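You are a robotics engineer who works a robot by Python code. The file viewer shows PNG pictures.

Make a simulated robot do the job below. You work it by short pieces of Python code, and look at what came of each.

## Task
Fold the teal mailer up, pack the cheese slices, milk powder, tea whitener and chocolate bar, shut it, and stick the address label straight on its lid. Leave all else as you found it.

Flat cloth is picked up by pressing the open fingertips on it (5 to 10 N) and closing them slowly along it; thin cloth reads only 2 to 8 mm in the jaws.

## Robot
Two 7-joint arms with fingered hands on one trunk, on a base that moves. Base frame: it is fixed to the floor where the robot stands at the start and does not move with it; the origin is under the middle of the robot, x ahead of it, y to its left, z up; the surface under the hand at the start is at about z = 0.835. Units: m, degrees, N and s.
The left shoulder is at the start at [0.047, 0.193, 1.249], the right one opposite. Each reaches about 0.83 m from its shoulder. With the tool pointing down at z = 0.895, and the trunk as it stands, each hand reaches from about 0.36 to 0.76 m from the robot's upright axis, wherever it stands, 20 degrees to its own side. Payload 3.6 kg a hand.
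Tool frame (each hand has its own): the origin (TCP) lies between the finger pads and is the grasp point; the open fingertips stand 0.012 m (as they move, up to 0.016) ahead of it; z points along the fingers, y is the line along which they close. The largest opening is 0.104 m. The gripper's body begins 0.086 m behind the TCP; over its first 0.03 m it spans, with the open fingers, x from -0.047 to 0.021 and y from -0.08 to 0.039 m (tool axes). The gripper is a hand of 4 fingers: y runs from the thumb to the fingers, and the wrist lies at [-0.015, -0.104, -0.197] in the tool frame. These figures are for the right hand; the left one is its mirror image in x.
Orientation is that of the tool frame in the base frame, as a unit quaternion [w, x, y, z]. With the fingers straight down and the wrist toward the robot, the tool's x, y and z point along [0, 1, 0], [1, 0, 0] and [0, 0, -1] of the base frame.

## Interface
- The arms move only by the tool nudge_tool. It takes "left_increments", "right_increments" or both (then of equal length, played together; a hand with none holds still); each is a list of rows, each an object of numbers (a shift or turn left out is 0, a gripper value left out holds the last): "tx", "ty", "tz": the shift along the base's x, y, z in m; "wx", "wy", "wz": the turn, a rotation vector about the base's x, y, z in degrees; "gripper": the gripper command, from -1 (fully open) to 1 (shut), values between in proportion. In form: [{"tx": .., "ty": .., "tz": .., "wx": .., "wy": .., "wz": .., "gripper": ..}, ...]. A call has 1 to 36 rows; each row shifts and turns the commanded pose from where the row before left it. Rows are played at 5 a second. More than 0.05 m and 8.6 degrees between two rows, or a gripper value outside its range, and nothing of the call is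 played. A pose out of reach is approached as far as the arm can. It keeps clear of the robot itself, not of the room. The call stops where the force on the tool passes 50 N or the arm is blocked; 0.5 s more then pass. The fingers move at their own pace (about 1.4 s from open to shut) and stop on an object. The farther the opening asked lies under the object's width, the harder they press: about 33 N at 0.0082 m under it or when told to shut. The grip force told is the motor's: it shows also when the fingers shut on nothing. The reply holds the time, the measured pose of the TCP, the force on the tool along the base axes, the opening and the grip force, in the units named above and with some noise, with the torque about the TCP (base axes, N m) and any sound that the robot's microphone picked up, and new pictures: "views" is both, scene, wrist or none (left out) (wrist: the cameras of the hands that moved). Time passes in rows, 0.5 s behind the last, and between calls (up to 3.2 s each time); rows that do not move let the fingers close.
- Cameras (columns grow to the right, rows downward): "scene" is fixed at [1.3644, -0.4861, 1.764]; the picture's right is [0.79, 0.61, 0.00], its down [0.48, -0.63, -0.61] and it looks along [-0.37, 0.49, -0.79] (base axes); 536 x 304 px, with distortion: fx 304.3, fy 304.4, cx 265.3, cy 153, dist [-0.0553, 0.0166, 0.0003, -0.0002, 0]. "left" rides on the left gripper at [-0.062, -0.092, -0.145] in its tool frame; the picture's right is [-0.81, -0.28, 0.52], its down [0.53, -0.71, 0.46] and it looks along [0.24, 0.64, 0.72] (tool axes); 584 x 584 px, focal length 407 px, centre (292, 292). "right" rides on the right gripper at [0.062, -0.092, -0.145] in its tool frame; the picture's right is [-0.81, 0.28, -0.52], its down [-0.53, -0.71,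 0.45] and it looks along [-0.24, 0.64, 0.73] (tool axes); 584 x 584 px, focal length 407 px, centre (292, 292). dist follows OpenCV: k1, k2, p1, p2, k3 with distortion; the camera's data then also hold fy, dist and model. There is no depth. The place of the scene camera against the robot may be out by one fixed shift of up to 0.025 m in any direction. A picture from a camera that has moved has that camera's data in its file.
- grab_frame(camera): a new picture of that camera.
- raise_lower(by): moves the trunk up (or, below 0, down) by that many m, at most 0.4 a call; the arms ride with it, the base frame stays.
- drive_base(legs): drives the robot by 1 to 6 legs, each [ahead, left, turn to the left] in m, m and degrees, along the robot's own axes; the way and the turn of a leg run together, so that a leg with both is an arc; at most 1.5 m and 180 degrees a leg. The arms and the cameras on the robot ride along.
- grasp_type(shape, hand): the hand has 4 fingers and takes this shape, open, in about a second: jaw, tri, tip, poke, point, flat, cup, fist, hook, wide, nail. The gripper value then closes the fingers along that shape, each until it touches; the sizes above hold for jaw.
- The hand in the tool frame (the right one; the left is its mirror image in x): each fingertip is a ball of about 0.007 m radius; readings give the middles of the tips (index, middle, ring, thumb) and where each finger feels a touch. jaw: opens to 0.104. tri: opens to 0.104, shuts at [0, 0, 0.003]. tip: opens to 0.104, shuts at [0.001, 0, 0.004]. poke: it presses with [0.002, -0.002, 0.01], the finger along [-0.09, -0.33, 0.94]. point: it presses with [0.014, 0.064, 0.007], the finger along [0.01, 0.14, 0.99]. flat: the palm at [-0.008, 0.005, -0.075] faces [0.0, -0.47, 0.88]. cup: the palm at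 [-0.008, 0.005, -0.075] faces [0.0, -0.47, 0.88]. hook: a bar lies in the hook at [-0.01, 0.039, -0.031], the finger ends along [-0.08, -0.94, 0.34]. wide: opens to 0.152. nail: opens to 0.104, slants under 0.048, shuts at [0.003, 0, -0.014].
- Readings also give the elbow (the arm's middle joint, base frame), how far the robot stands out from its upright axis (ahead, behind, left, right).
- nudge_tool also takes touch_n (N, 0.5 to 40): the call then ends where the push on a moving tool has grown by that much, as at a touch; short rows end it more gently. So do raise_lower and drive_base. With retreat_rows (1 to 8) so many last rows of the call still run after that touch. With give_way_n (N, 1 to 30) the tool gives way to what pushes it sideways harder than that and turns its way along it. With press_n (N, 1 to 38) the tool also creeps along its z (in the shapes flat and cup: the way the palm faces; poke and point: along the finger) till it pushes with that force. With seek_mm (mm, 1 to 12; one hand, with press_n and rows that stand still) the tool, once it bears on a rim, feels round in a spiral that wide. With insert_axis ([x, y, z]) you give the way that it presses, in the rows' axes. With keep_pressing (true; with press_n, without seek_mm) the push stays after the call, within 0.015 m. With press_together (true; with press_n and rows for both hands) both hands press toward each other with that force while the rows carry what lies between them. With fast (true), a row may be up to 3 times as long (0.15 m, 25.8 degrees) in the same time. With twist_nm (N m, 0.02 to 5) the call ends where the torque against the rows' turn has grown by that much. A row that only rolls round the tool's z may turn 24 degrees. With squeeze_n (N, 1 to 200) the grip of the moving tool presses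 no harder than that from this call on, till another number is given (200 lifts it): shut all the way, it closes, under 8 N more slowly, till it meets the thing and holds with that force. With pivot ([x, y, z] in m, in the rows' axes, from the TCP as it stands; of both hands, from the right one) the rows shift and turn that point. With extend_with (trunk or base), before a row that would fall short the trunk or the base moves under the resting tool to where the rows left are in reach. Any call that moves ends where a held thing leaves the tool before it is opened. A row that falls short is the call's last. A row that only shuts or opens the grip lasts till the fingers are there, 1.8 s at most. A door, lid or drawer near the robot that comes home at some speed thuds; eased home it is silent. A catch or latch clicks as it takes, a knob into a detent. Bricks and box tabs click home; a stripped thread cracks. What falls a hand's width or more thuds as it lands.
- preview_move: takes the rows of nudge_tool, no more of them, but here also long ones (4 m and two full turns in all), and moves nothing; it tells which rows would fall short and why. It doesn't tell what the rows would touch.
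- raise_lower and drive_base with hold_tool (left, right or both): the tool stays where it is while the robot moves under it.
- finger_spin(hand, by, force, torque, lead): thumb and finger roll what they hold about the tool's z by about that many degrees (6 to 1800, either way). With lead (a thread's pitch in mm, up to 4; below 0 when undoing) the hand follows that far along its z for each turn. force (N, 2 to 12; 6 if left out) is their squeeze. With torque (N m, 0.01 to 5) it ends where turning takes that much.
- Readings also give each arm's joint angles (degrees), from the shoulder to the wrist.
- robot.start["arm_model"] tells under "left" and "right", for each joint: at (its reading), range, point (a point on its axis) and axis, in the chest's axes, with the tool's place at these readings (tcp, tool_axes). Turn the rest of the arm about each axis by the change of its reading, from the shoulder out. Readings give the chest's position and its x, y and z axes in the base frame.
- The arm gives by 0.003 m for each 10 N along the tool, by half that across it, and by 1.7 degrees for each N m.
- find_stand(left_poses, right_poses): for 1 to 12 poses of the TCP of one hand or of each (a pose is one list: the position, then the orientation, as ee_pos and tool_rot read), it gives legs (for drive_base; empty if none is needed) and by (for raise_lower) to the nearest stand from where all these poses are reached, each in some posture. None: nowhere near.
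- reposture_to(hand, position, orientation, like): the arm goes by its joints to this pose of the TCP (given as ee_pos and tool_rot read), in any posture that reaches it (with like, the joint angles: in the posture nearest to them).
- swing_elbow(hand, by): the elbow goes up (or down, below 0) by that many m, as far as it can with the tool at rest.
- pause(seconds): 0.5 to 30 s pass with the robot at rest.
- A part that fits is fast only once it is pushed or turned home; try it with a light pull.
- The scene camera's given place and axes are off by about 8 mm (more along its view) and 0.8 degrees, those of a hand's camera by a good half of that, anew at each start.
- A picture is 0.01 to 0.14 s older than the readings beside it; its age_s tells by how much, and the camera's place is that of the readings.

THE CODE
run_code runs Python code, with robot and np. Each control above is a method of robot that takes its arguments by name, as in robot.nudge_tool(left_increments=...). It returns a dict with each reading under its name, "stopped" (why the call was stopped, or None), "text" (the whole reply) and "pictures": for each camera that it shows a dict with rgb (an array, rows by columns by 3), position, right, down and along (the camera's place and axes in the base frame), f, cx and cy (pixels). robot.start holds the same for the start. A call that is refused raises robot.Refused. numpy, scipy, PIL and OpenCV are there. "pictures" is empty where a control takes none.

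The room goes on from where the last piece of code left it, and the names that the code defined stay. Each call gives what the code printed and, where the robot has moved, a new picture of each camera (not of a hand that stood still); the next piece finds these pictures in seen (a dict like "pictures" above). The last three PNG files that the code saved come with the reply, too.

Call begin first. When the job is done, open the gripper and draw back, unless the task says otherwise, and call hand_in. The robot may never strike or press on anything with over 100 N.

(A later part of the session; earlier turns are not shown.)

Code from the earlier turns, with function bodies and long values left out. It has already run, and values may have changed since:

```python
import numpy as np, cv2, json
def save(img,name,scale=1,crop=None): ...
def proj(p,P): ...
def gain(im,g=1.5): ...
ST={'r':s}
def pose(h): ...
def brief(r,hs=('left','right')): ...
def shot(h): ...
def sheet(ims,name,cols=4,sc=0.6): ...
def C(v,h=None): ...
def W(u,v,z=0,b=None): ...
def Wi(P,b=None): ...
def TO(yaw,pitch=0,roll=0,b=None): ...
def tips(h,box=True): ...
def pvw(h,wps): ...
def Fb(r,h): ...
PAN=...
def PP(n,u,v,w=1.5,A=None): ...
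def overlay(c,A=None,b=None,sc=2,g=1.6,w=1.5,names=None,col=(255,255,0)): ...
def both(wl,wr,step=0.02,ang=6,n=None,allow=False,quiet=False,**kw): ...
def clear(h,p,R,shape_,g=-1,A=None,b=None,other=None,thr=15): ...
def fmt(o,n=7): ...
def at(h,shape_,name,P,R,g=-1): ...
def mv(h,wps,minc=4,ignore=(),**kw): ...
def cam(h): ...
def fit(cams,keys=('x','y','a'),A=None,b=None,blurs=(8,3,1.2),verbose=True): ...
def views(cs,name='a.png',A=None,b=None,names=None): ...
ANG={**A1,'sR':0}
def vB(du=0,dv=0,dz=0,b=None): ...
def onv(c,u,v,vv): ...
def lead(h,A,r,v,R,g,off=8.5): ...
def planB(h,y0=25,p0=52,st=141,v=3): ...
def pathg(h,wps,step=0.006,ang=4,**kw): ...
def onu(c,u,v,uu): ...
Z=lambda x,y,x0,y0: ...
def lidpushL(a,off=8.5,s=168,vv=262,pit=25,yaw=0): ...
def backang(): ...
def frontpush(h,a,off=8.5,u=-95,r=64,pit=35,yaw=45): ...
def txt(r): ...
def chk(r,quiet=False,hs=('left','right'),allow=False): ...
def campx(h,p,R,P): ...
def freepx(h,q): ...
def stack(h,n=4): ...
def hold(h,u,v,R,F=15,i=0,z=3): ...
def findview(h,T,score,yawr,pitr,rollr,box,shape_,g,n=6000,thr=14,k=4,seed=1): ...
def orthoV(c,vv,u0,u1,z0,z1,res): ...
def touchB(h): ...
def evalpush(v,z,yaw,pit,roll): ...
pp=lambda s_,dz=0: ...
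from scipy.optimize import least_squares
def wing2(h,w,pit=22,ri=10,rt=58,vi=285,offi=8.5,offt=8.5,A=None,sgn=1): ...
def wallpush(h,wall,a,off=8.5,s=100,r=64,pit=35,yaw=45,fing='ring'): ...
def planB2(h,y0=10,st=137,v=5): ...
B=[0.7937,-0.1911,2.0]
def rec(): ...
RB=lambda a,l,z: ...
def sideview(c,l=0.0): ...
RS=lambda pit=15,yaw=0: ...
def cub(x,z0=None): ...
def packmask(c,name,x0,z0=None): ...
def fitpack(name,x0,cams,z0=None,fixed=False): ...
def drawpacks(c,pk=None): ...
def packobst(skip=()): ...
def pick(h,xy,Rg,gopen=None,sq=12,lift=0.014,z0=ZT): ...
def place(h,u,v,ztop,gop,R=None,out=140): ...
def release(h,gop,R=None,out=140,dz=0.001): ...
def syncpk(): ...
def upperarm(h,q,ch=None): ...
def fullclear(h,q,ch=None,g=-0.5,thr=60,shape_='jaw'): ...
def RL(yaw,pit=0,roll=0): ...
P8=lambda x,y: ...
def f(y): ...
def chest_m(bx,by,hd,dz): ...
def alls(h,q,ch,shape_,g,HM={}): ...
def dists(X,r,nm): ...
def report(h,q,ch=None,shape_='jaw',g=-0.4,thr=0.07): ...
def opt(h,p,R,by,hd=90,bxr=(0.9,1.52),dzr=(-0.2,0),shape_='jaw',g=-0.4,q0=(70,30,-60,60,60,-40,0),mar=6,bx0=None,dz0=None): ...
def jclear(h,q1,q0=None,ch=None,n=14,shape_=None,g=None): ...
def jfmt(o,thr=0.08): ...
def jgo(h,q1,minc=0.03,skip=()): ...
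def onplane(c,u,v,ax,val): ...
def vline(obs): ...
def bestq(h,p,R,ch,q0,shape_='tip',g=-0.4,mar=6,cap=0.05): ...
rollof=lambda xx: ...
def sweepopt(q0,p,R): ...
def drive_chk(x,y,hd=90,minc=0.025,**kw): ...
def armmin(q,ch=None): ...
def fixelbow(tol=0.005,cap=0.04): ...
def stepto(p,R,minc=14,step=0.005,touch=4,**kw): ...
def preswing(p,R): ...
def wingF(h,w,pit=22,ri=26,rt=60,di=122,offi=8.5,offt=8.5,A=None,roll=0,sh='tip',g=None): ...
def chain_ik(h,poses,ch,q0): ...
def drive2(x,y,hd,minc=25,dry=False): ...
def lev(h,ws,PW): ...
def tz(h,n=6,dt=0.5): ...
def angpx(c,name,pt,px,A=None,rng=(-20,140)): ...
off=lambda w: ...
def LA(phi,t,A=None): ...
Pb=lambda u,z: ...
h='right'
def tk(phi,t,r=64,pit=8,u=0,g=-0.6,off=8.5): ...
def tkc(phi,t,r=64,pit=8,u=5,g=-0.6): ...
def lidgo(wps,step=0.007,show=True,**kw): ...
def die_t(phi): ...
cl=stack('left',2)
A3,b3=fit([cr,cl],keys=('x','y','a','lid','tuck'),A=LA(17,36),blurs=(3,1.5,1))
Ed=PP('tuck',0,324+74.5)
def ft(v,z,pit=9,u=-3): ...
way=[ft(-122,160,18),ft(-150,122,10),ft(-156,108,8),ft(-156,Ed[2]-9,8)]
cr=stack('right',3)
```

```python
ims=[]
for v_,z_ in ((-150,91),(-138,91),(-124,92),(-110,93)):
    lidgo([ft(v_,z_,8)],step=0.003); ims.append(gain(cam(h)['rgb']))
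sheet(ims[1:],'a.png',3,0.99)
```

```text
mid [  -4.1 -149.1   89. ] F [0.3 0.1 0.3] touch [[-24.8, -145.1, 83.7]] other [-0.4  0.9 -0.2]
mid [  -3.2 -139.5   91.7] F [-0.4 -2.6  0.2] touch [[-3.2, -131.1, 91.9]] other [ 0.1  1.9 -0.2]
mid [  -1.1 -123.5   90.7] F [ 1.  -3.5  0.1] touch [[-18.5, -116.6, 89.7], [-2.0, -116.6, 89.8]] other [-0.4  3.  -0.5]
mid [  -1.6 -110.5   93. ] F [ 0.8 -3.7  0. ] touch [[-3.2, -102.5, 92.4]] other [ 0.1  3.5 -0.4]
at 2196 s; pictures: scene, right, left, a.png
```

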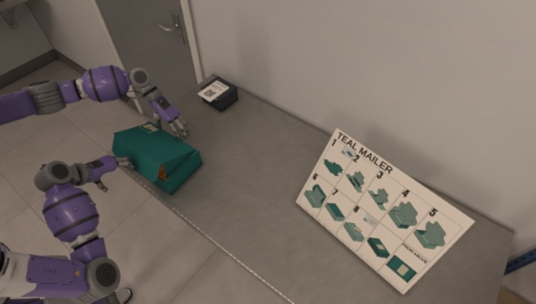

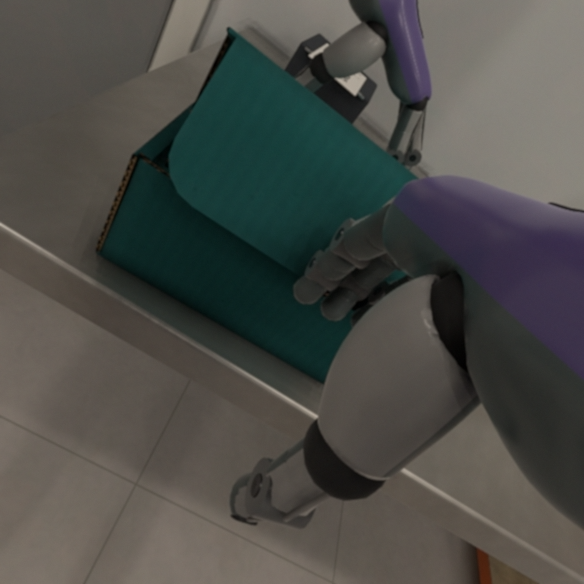

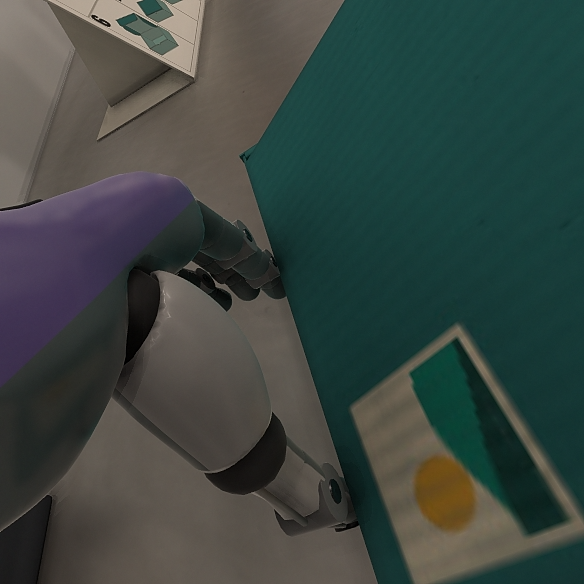

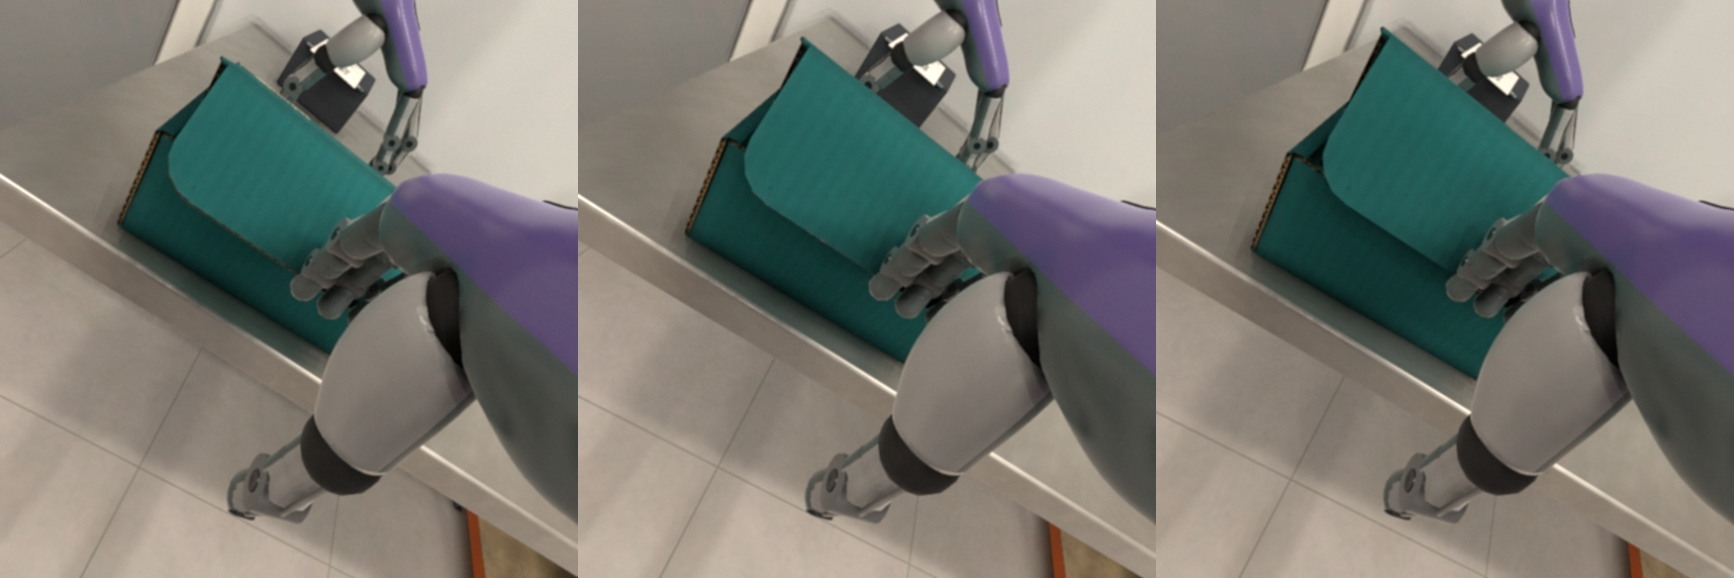

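```python
for v_,z_ in ((-99,95),(-89,96)):
    lidgo([ft(v_,z_,8)],step=0.003)
cr=stack('right',2); A3,b3=fit([cr],keys=('x','y','a','lid','tuck'),A=LA(29,96),b=[B[0],B[1]+0.003,B[2]],blurs=(3,1.5,1)); print(180-A3['back']-A3['lid'],A3['tuck'],PP('tuck',0,398,0,A3),Wi(tips(h,False)[1],b3))
save(overlay(cr,A3,b3,sc=2.5),'a.png')
```

```text
mid [ -3.8 -98.1  96.9] F [ 0.6 -3.3  0.3] touch [[-4.3, -83.4, 109.5]] other [-0.7  2.9 -0.1]
mid [ -3.6 -91.2  95.1] F [ 0.2 -3.3  0.2] touch [[-3.6, -75.7, 108.3]] other [-0.4  3.2  0.3]
fit [ 0.6277 -0.1815  3.6528] {'front': 88.8, 'back': 88.0, 'wR': 91.0, 'lid': 62.4, 'efL': 90.0, 'efR': 90.0, 'ebR': 90.0, 'sR': 90.0, 'ebL': 90.0, 'sL': 90.0, 'tL': 88.0, 'iL': 92.0, 'tR': 90.0, 'iR': 90.0, 'tuck': 92.1, 'wL': 92.5}
29.6 92.1 [  0.         -90.23989387  98.03426315] [ -1.92487916 -98.33899322  95.05700498]
at 2202 s; pictures: scene, right, a.png
```

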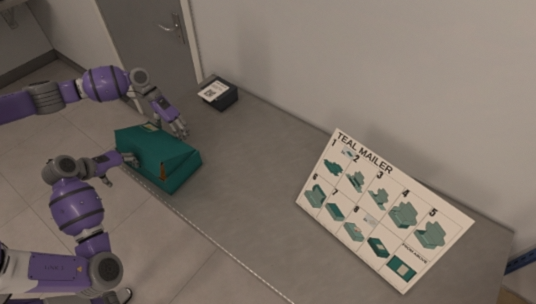

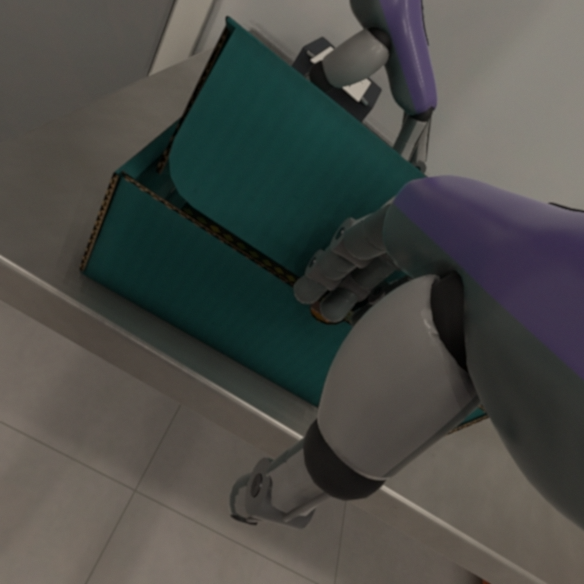

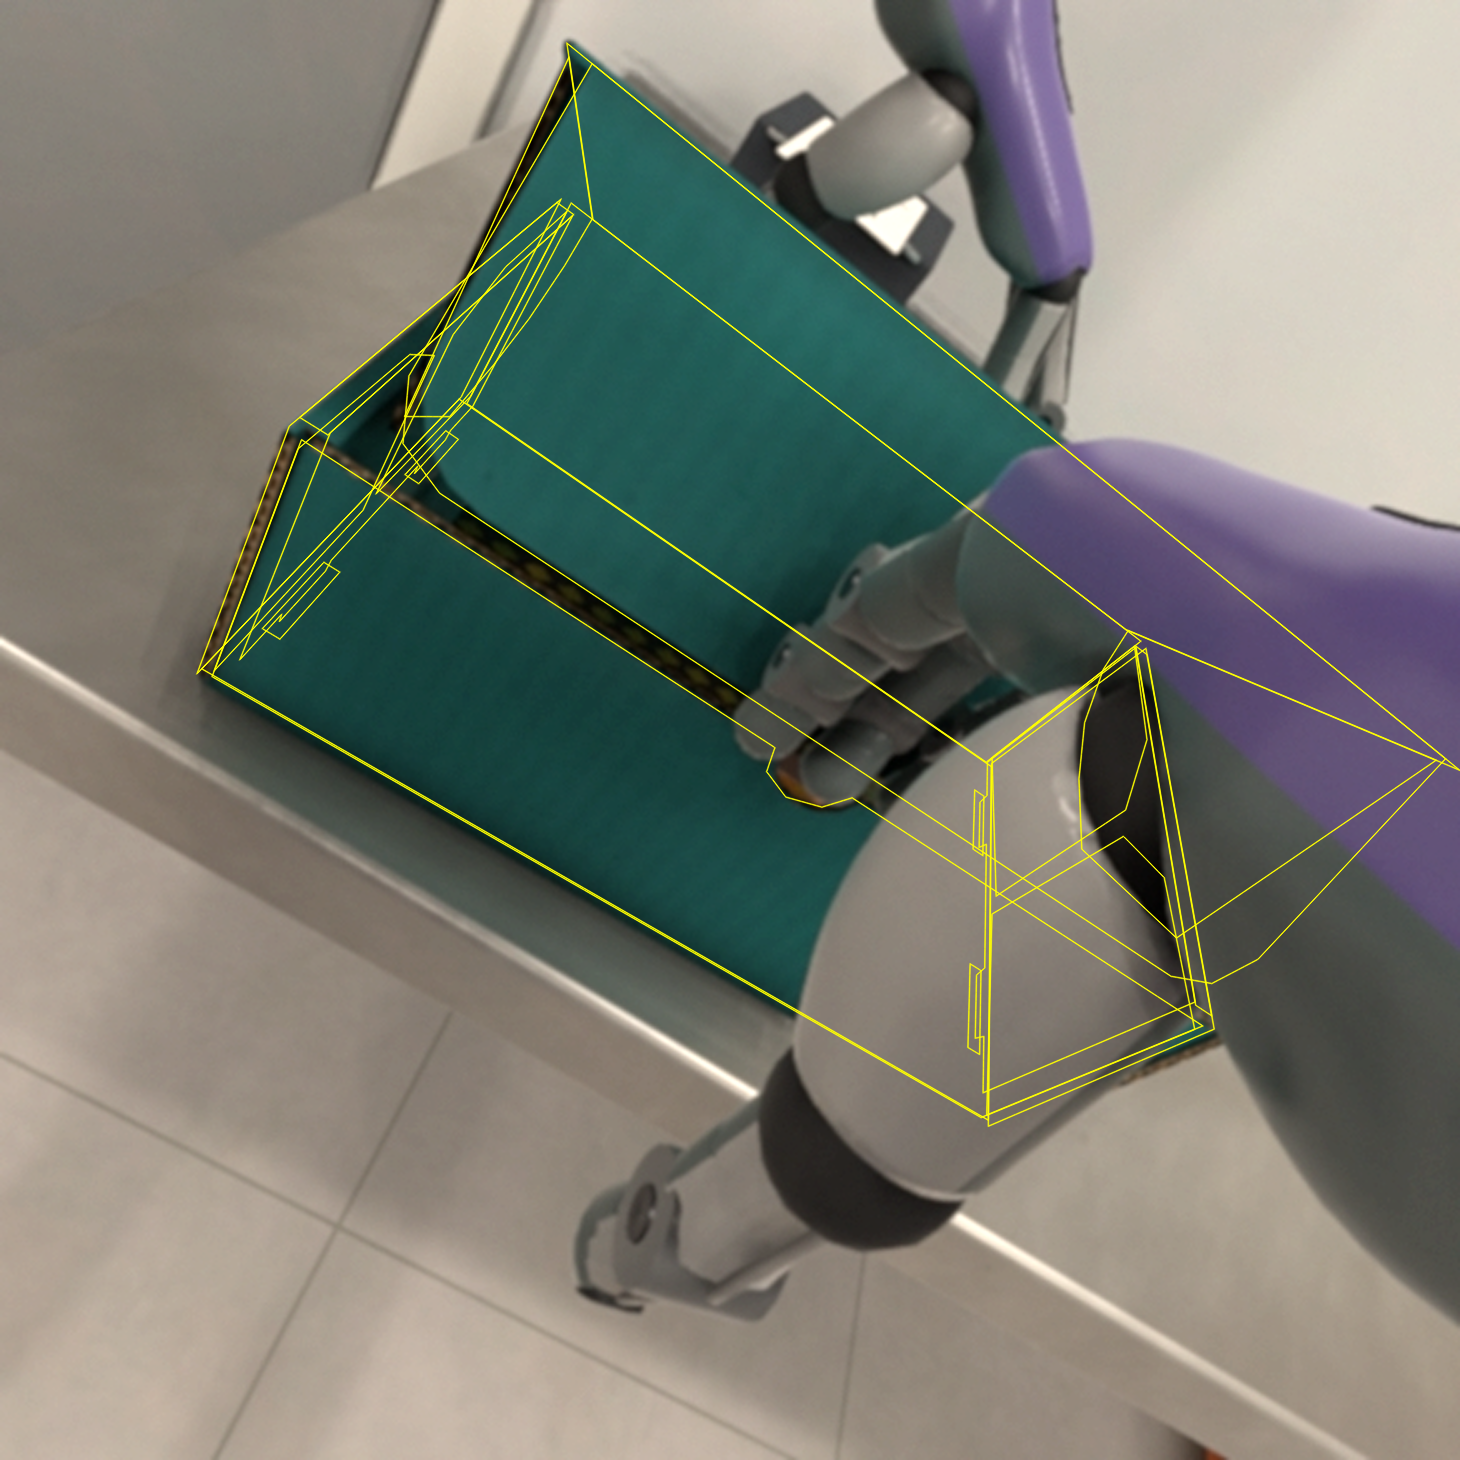

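```python
ANG.update(A3); B[:]=b3; syncpk()
p,R=pose(h); print(Wi(p),tips('left'))
def state(A0=None,show=True):
    cr=stack('right',2); A3,b3=fit([cr],keys=('x','y','a','lid','tuck'),A=A0 or ANG,blurs=(3,1.5,1),verbose=False)
    print('B',np.round(b3,4),'phi',round(180-A3['back']-A3['lid'],1),'t',A3['tuck'],'edge',np.round(PP('tuck',0,397,0,A3),1),'tip',np.round(Wi(tips(h,False)[1],b3),1))
    if show: save(overlay(cr,A3,b3,sc=2.5)[:1250,100:1350],'a.png')
    return A3,b3
pT0=Wi(p)
lidgo([(W(*(pT0+[0,12.5,0])),TO(90,8))],step=0.003)
A3,b3=state(LA(29.5,101))
```

```text
[ -13.87567803 -146.4976304    92.8       ] [[ 28.2  84.4  69.8]
 [ 38.4 101.4  69.6]
 [ 38.6 118.4  71.8]
 [-75.   84.8  73.4]]
mid [ -2.9 -84.   94.2] F [ 0.8 -3.4  0.3] touch [[-2.2, -68.7, 109.8]] other [-0.5  2.8 -0.3]
B [ 0.6293 -0.1827  3.4194] phi 30.9 t 97.9 edge [  0.  -82.8  99.5] tip [ -4.1 -82.7  94.2]
at 2207 s; pictures: scene, right, a.png
```

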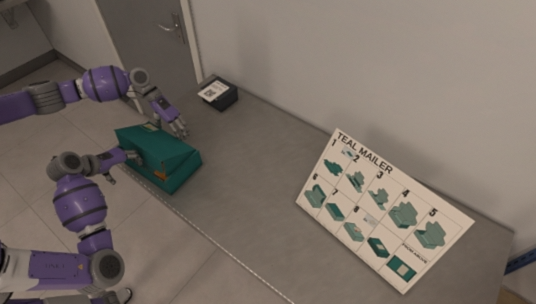

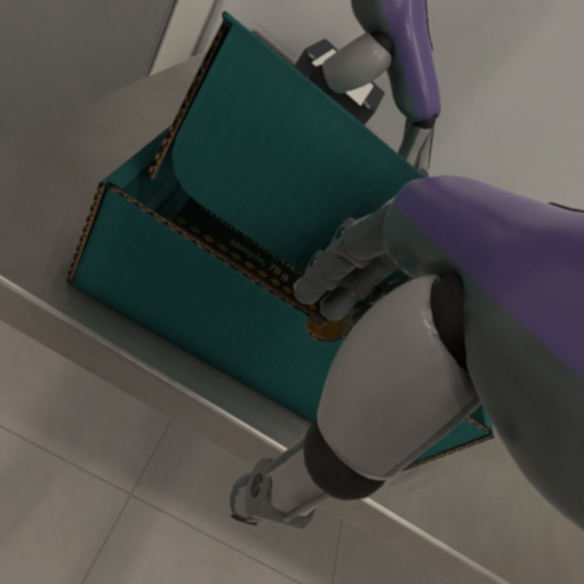

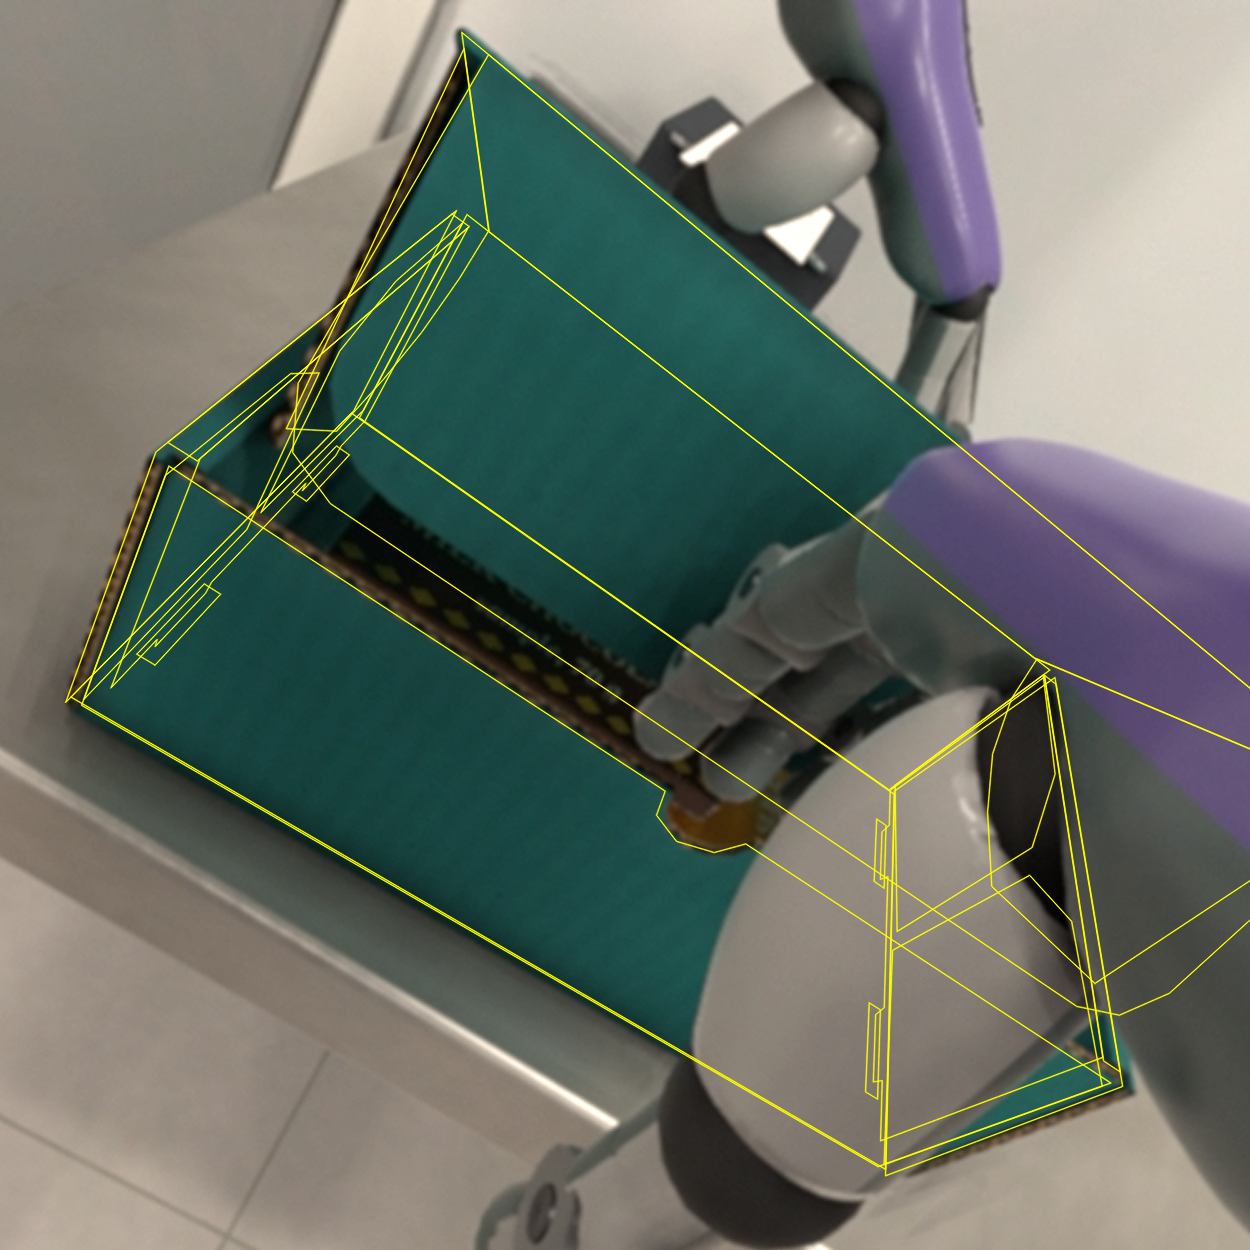

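```python
B[:]=[0.6288,-0.1824,3.45]; ANG.update(LA(31,105))
def edgefit(cr,A0,pts):
    def f(x):
        A=LA(x[0],x[1],A0); a,b_=proj(cr,W(*PP('tuck',-90,324+74,0,A))),proj(cr,W(*PP('tuck',-20,324+74,0,A))); n=np.array([b_[1]-a[1],a[0]-b_[0]]); n/=np.linalg.norm(n)
        return np.r_[[(np.array(p)-a)@n for p in pts[1:]],proj(cr,W(*PP('lid',-118,324,0,A)))-pts[0]]
    o=least_squares(f,[30,100]); A=LA(*o.x,A0); print('phi,t',np.round(o.x,1),'edge',np.round(PP('tuck',0,398,0,A),1),np.round(f(o.x),1)); return A
cr=stack('right',1); edgefit(cr,ANG,[((463+100)/2.5,29/2.5),((420+100)/2.5,515/2.5),((620+100)/2.5,657/2.5)])
p,R=pose(h); K=np.array([t for t in touchB(h) if t][-1]); kt=R.T@(W(*K)-p); print(K,kt)
def kn(v,z,pit): R=TO(90,pit); return (W(K[0],v,z)-R@kt,R)
lidgo([kn(K[1]-1.5,K[2],0)],step=0.003); c1=cam(h)
lidgo([kn(K[1]+0.5,K[2]+10,0)],step=0.003); c2=cam(h)
save(np.hstack([overlay(c,ANG,B,sc=1.45) for c in (c1,c2)]),'a.png')
```

```text
phi,t [ 30.6 112.5] edge [  0.  -65.2  92.2] [ 0.8 -0.8 -2.2 -1.3]
[ -3.  -67.7 109.8] [-0.01131801  0.06604938 -0.00903516]
mid [ -4.3 -84.4  98.4] F [ 0.4 -1.7  0.4] touch [[-4.5, -67.7, 111.8]] other [-0.9  2.4 -0.4]
mid [ -3.7 -86.9 104.5] F [-0.6 -2.   0.5] touch [[-4.4, -69.5, 117.4]] other [-0.5  2.3  0.5]
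at 2213 s; pictures: scene, right, a.png
```

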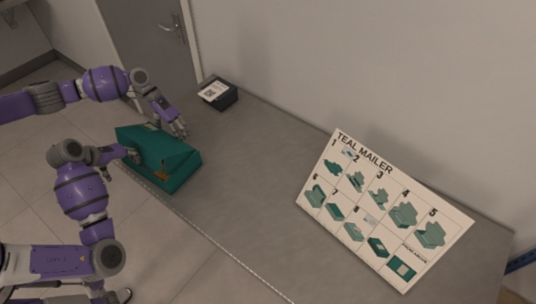

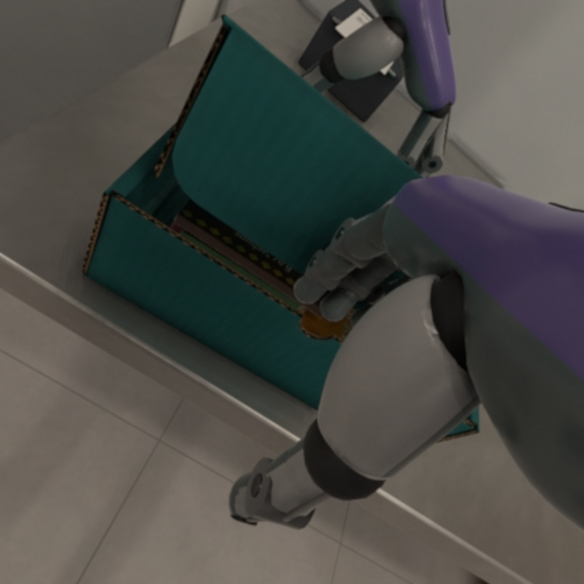

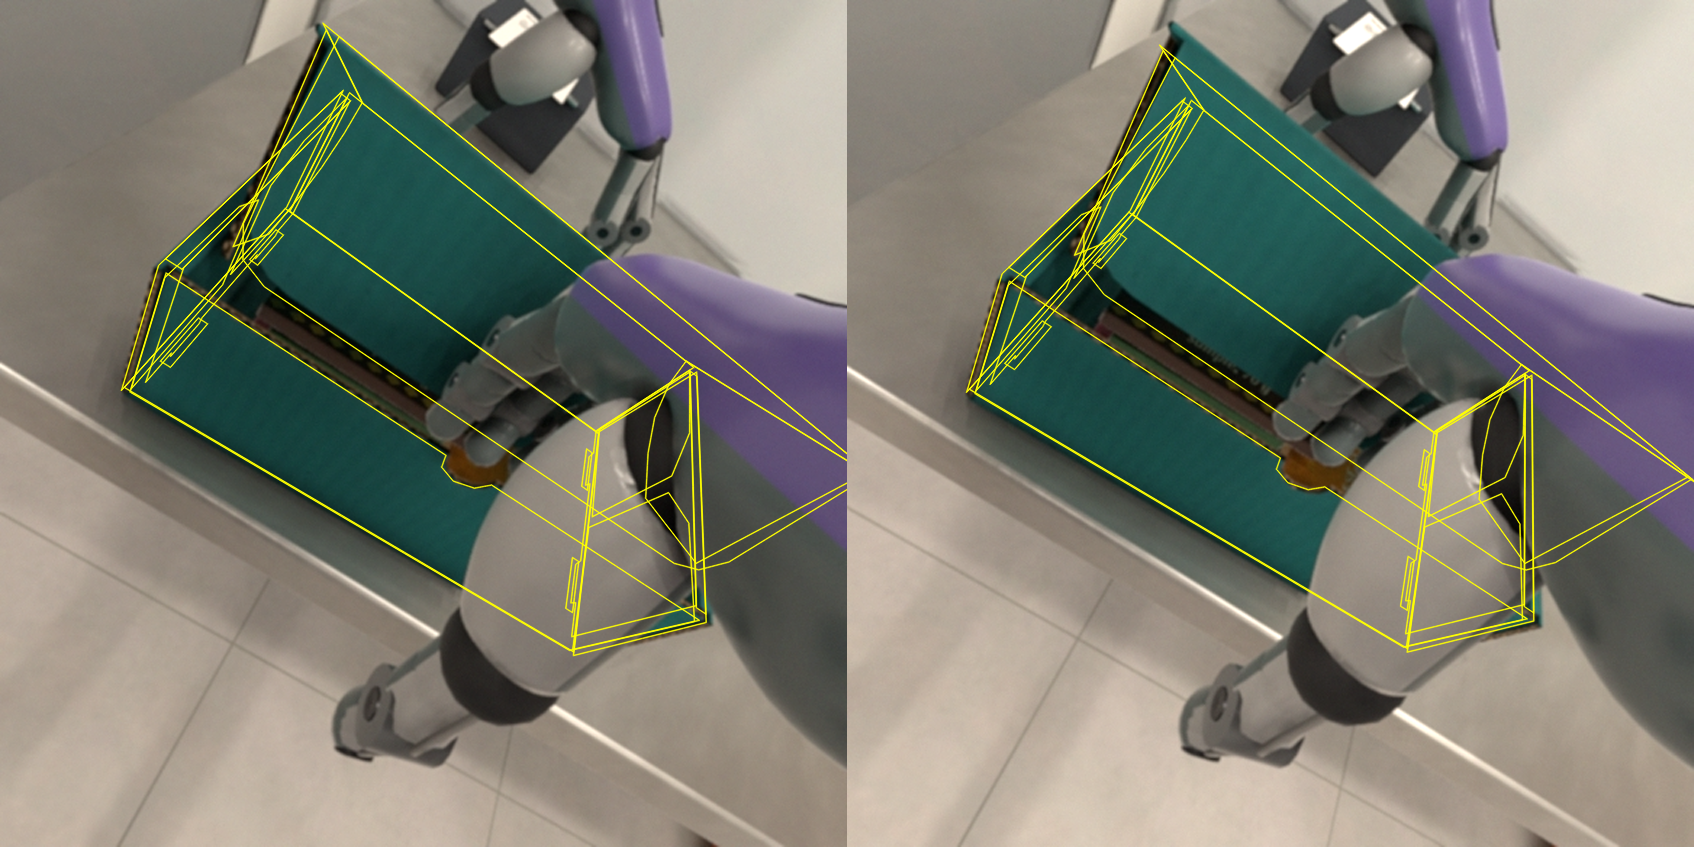

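```python
Rl=TO(3,0,0)
def lp(phi,d=100,off=8.5,u=45): return at('left','jaw','index',W(*PP('lid',u,164+d,1.5-off,LA(phi,100))),Rl)
pl,_=pose('left')
wl=[(pl+vB(0,5,22),Rl),(lp(30,45,26)[0],Rl),lp(30,100,20)]
print(pvw('left',wl+[lp(20)]))
pr=kn(K[1],106.5,2)
A_=LA(31,110)
for p_,R_ in wl[1:]+[lp(20)]: print(fmt(clear('left',p_,R_,'jaw',-1,A=A_,other=(*pr,'jaw',-0.6),thr=25)))
both(wl,[kn(K[1],112,1),pr,pr],step=0.02,quiet=True)
print(tips('left')[[0,3]],tips('right')[1],Fb(ST['r'],'right'))
c1=cam('right'); save(overlay(c1,LA(29.5,108),B,sc=2),'a.png')
```

```text
every row is in reach
17:lid/index_tip 17:lid/thumb_tip 21:lid/index 22:lid/thumb
10:lid/index_tip 11:lid/thumb_tip 14:lid/index 15:lid/thumb 18:lid/middle_tip 23:lid/middle
-9:lid/thumb -7:lid/index -7:lid/middle_tip -6:lid/middle 1:lid/thumb_tip 2:lid/ring_tip 2:lid/index_tip
[[ 43.8   8.9 153. ]
 [-77.5   7.9 154.4]] [ -2.  -83.3  95. ] [-0.6 -2.   0.5]
at 2218 s; pictures: scene, right, left, a.png
```

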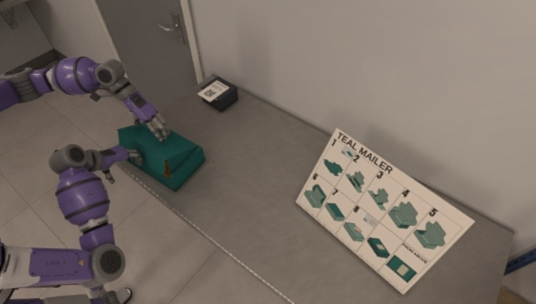

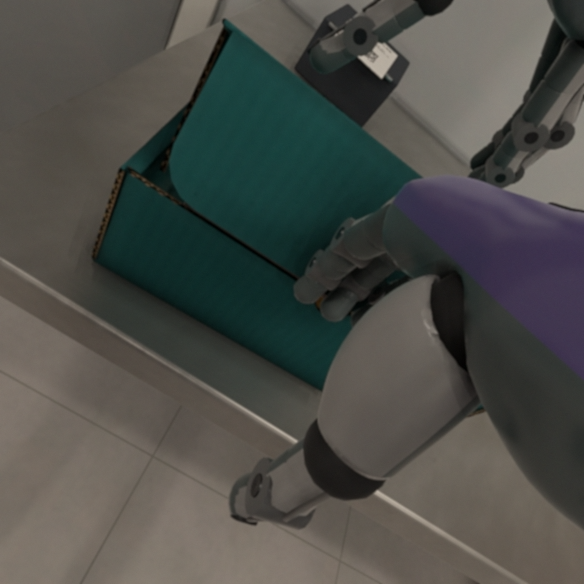

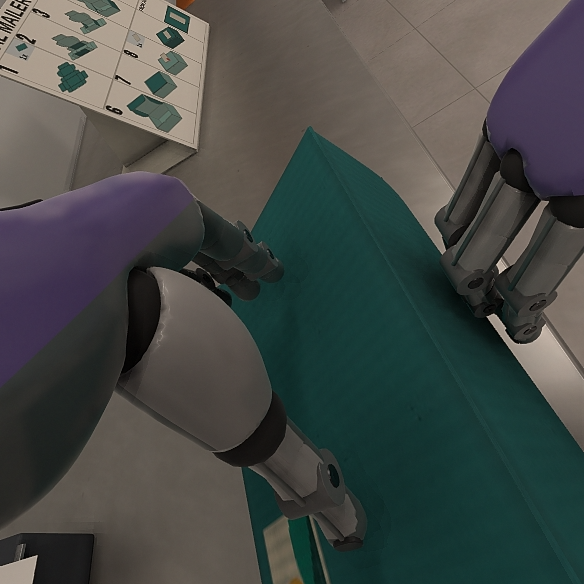

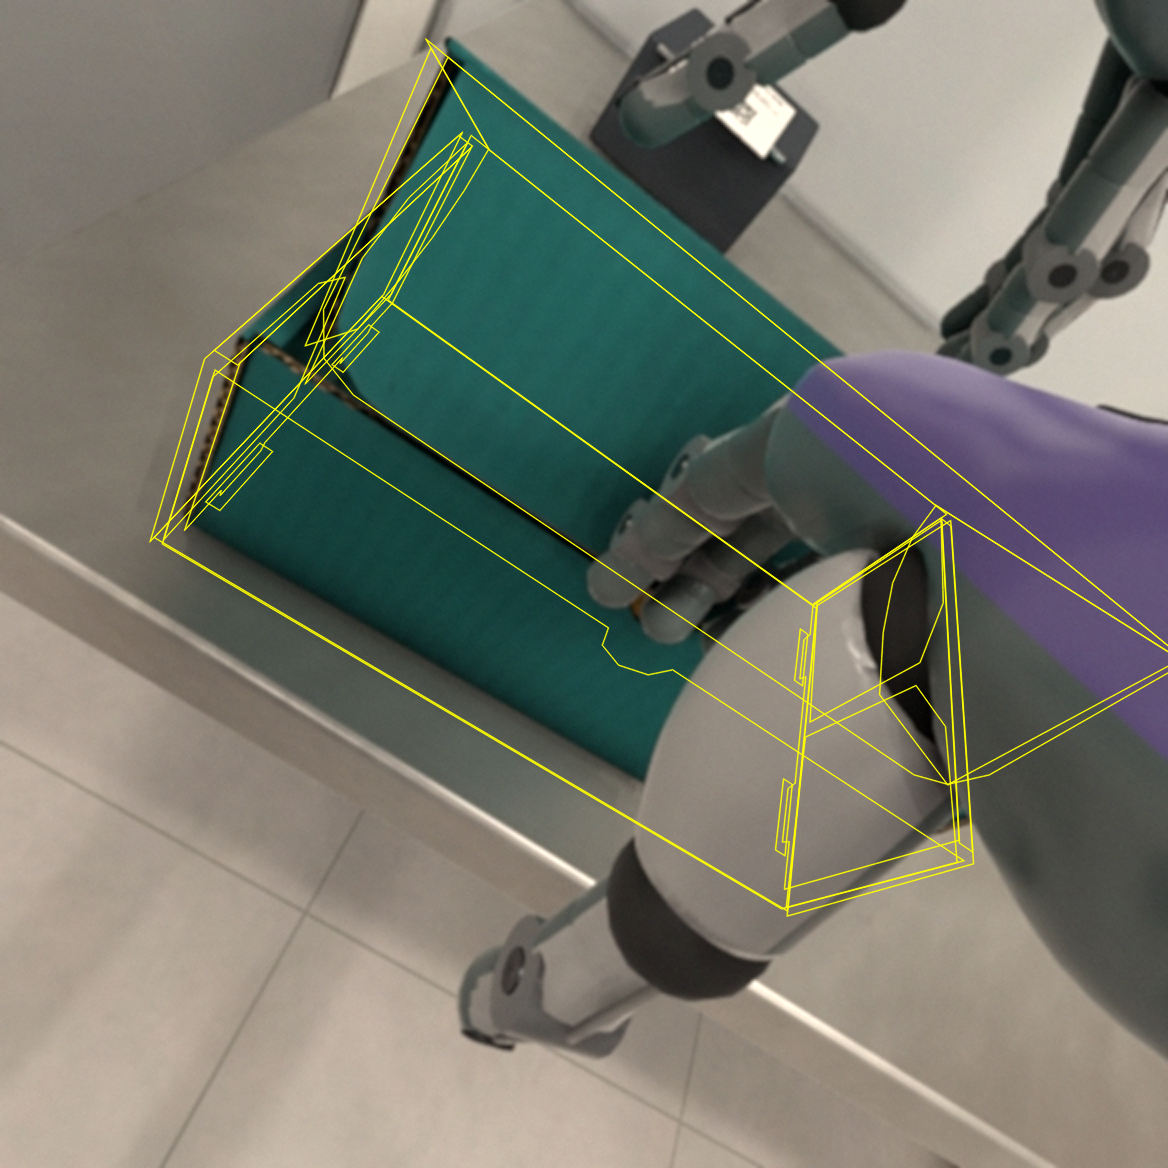

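```python
cr=stack('right',3); cl=stack('left',3); cs=C(shot('scene'),'scene')
save(gain(cr['rgb'],1.6),'a.png',2); save(gain(cl['rgb'],1.6),'b.png',2); save(cs['rgb'],'c.png',3)
brief(ST['r']); print(tips('right'),tips('left'))
```

```text
L p [ 0.612  -0.1727  0.9912] F [0.7, -1.0, -0.1] T [0.02, 0.0, 0.02] w 0.0999 gf 0.0 J [86.3, 37.6, -66.2, 85.8, 90.6, -66.0, -33.1]
R p [ 0.6235 -0.3144  0.933 ] F [-0.6, -1.1, 0.3] T [0.02, 0.03, -0.03] w 0.0807 gf 0.0 J [49.0, 12.8, -58.2, 122.4, 3.7, -99.7, 49.3]
  > right_touch: [-, [-0.0109, 0.0661, -0.0077], -, -]
  > left joints allow a turn about the tool's z of: [80.0, -220.0]
  > right joints allow a turn about the tool's z of: [50.0, -180.0]
  > stops so far: 2, the hardest at 54 N
[[ -19.4  -83.5   95.8]
 [  -2.   -83.3   95. ]
 [  15.   -82.8   99.2]
 [ -13.1 -181.1   93.3]] [[ 43.8   8.9 153. ]
 [ 42.   25.1 151.4]
 [ 41.9  41.9 154.6]
 [-77.5   7.9 154.4]]
at 2218 s; pictures: a.png, b.png, c.png
```

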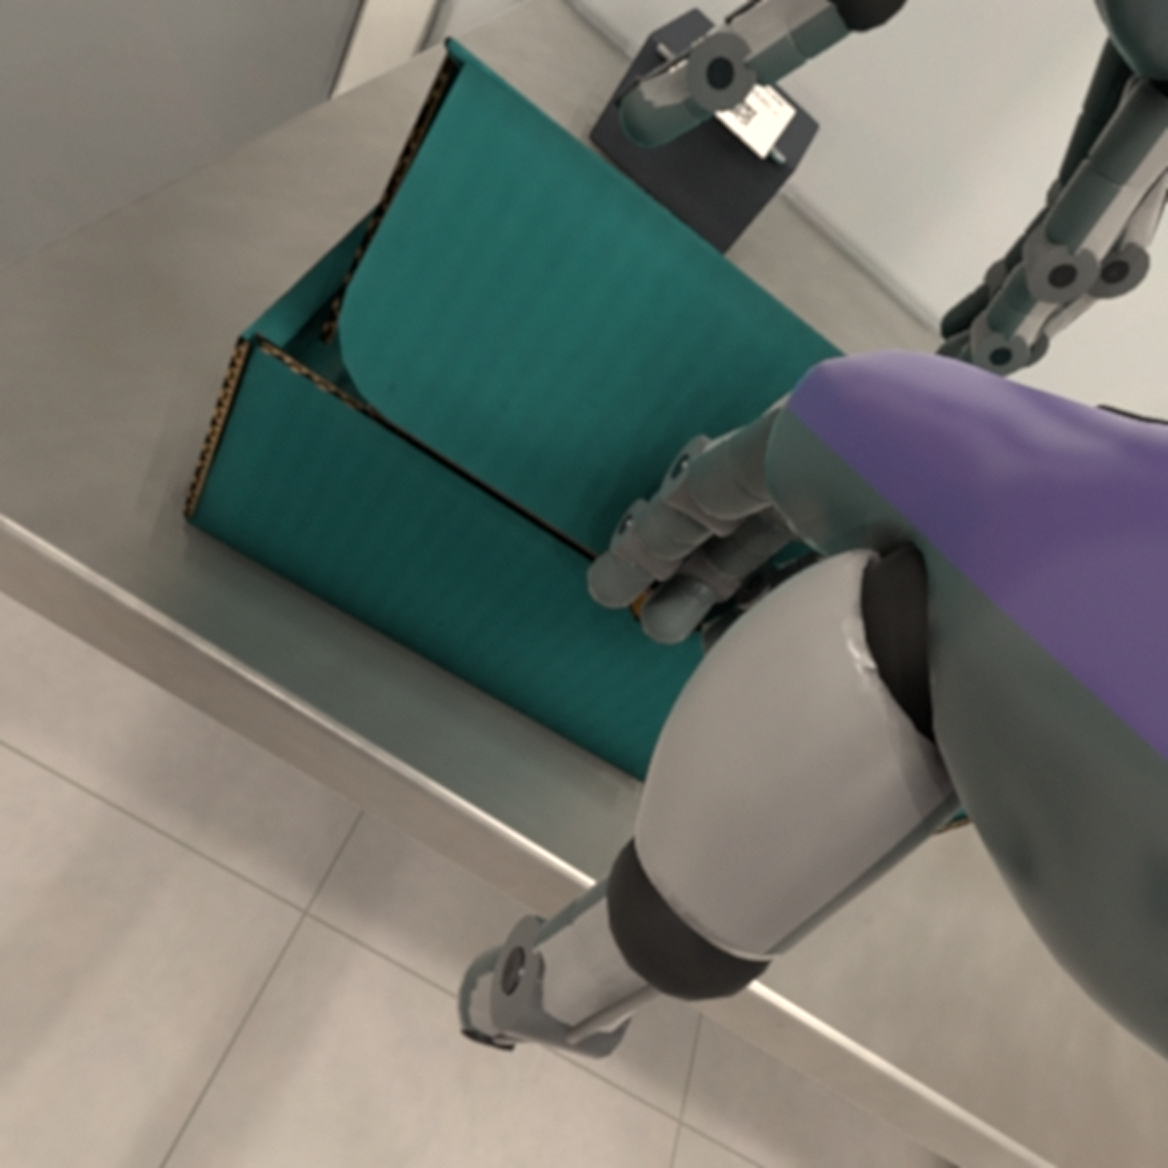

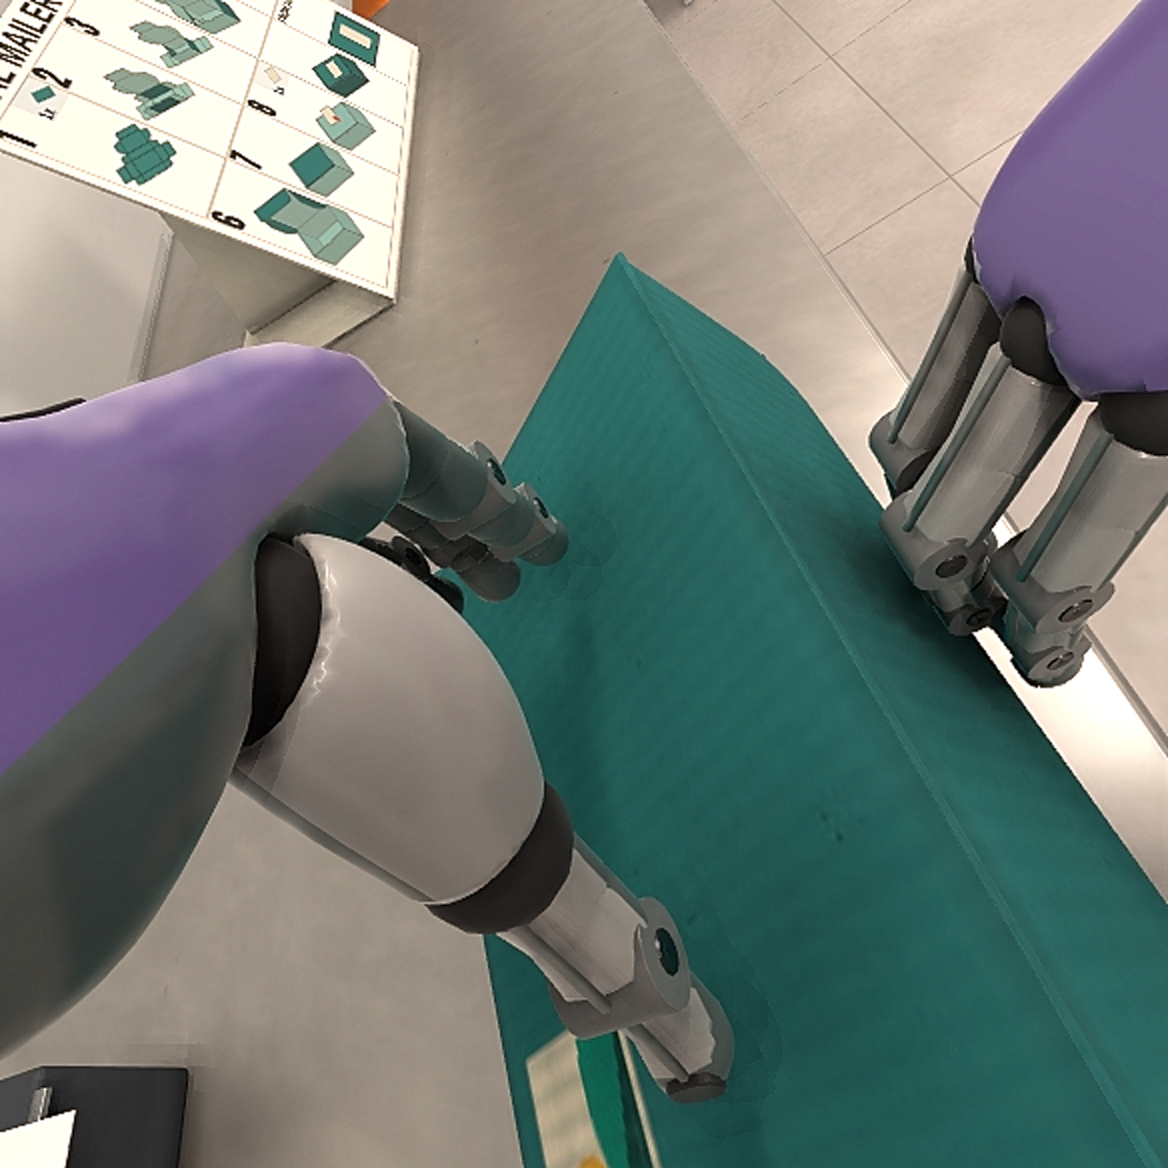

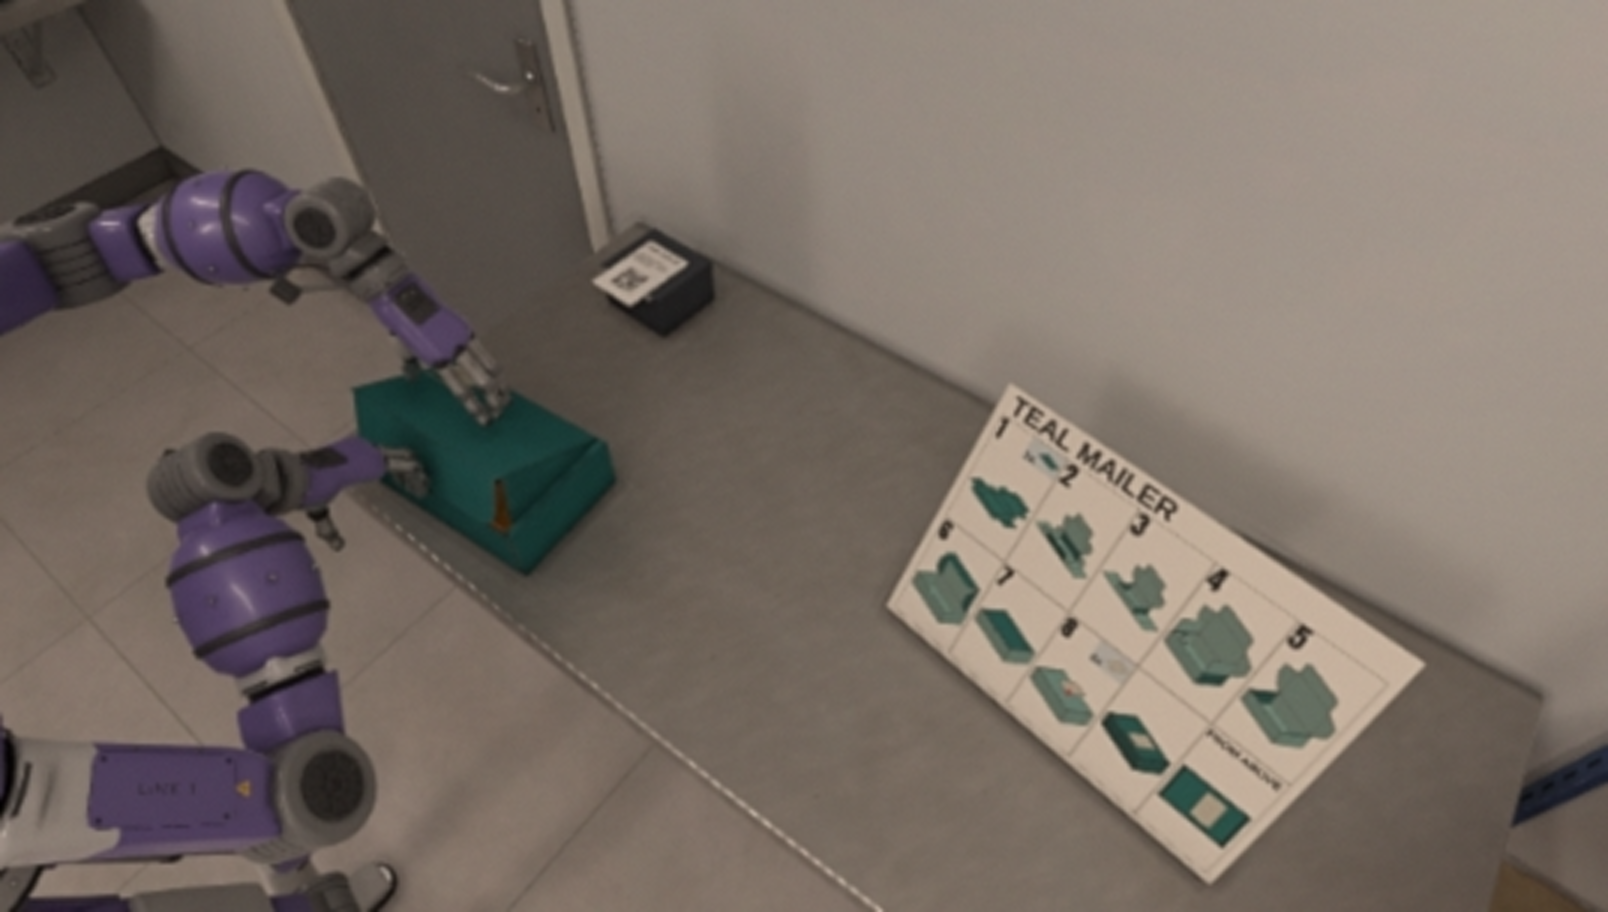

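```python
b0=[B[0]-0.001,B[1]+0.017,B[2]]
A3,b3=fit([cr,cl],keys=('x','y','a','lid','tuck'),A=LA(29.5,98),b=b0,blurs=(5,3,1.5,1))
print('phi',180-A3['back']-A3['lid'],'edge',PP('tuck',0,397,0,A3))
save(overlay(cr,A3,b3,sc=2.5)[:1250,100:1350],'a.png'); save(overlay(cl,A3,b3,sc=2),'b.png')
A4,b4=fit([cr],keys=('x','y','a','lid','tuck'),A=A3,b=b3,blurs=(3,1.5,1))
print('phi',180-A4['back']-A4['lid'],'edge',PP('tuck',0,397,0,A4))
save(overlay(cr,A4,b4,sc=2.5)[:1250,100:1350],'c.png')
print(PAN['tuck'][3], PAN['lid'][3], PAN['wR'][3])
```

```text
fit [ 0.6288 -0.1671  3.7403] {'front': 88.8, 'back': 88.0, 'wR': 91.0, 'lid': 63.7, 'efL': 90.0, 'efR': 90.0, 'ebR': 90.0, 'sR': 90.0, 'ebL': 90.0, 'sL': 90.0, 'tL': 88.0, 'iL': 92.0, 'tR': 90.0, 'iR': 90.0, 'tuck': 82.9, 'wL': 92.5}
phi 28.299999999999997 edge [   0.         -100.00738536  101.16844935]
fit [ 0.627  -0.1658  4.7241] {'front': 88.8, 'back': 88.0, 'wR': 91.0, 'lid': 63.7, 'efL': 90.0, 'efR': 90.0, 'ebR': 90.0, 'sR': 90.0, 'ebL': 90.0, 'sL': 90.0, 'tL': 88.0, 'iL': 92.0, 'tR': 90.0, 'iR': 90.0, 'tuck': 79.1, 'wL': 92.5}
phi 28.299999999999997 edge [   0.         -103.79772391  104.18095296]
[(-113, 324), (-113, 385), (-108, 396), (-98, 400), (98, 400), (108, 396), (113, 385), (113, 324)] [(-118, 164), (-118, 324), (118, 324), (118, 164)] [(118, 166), (135, 170), (155, 184), (172, 205), (189, 233), (189, 292), (118, 317)]
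at 2218 s; pictures: a.png, b.png, c.png
```

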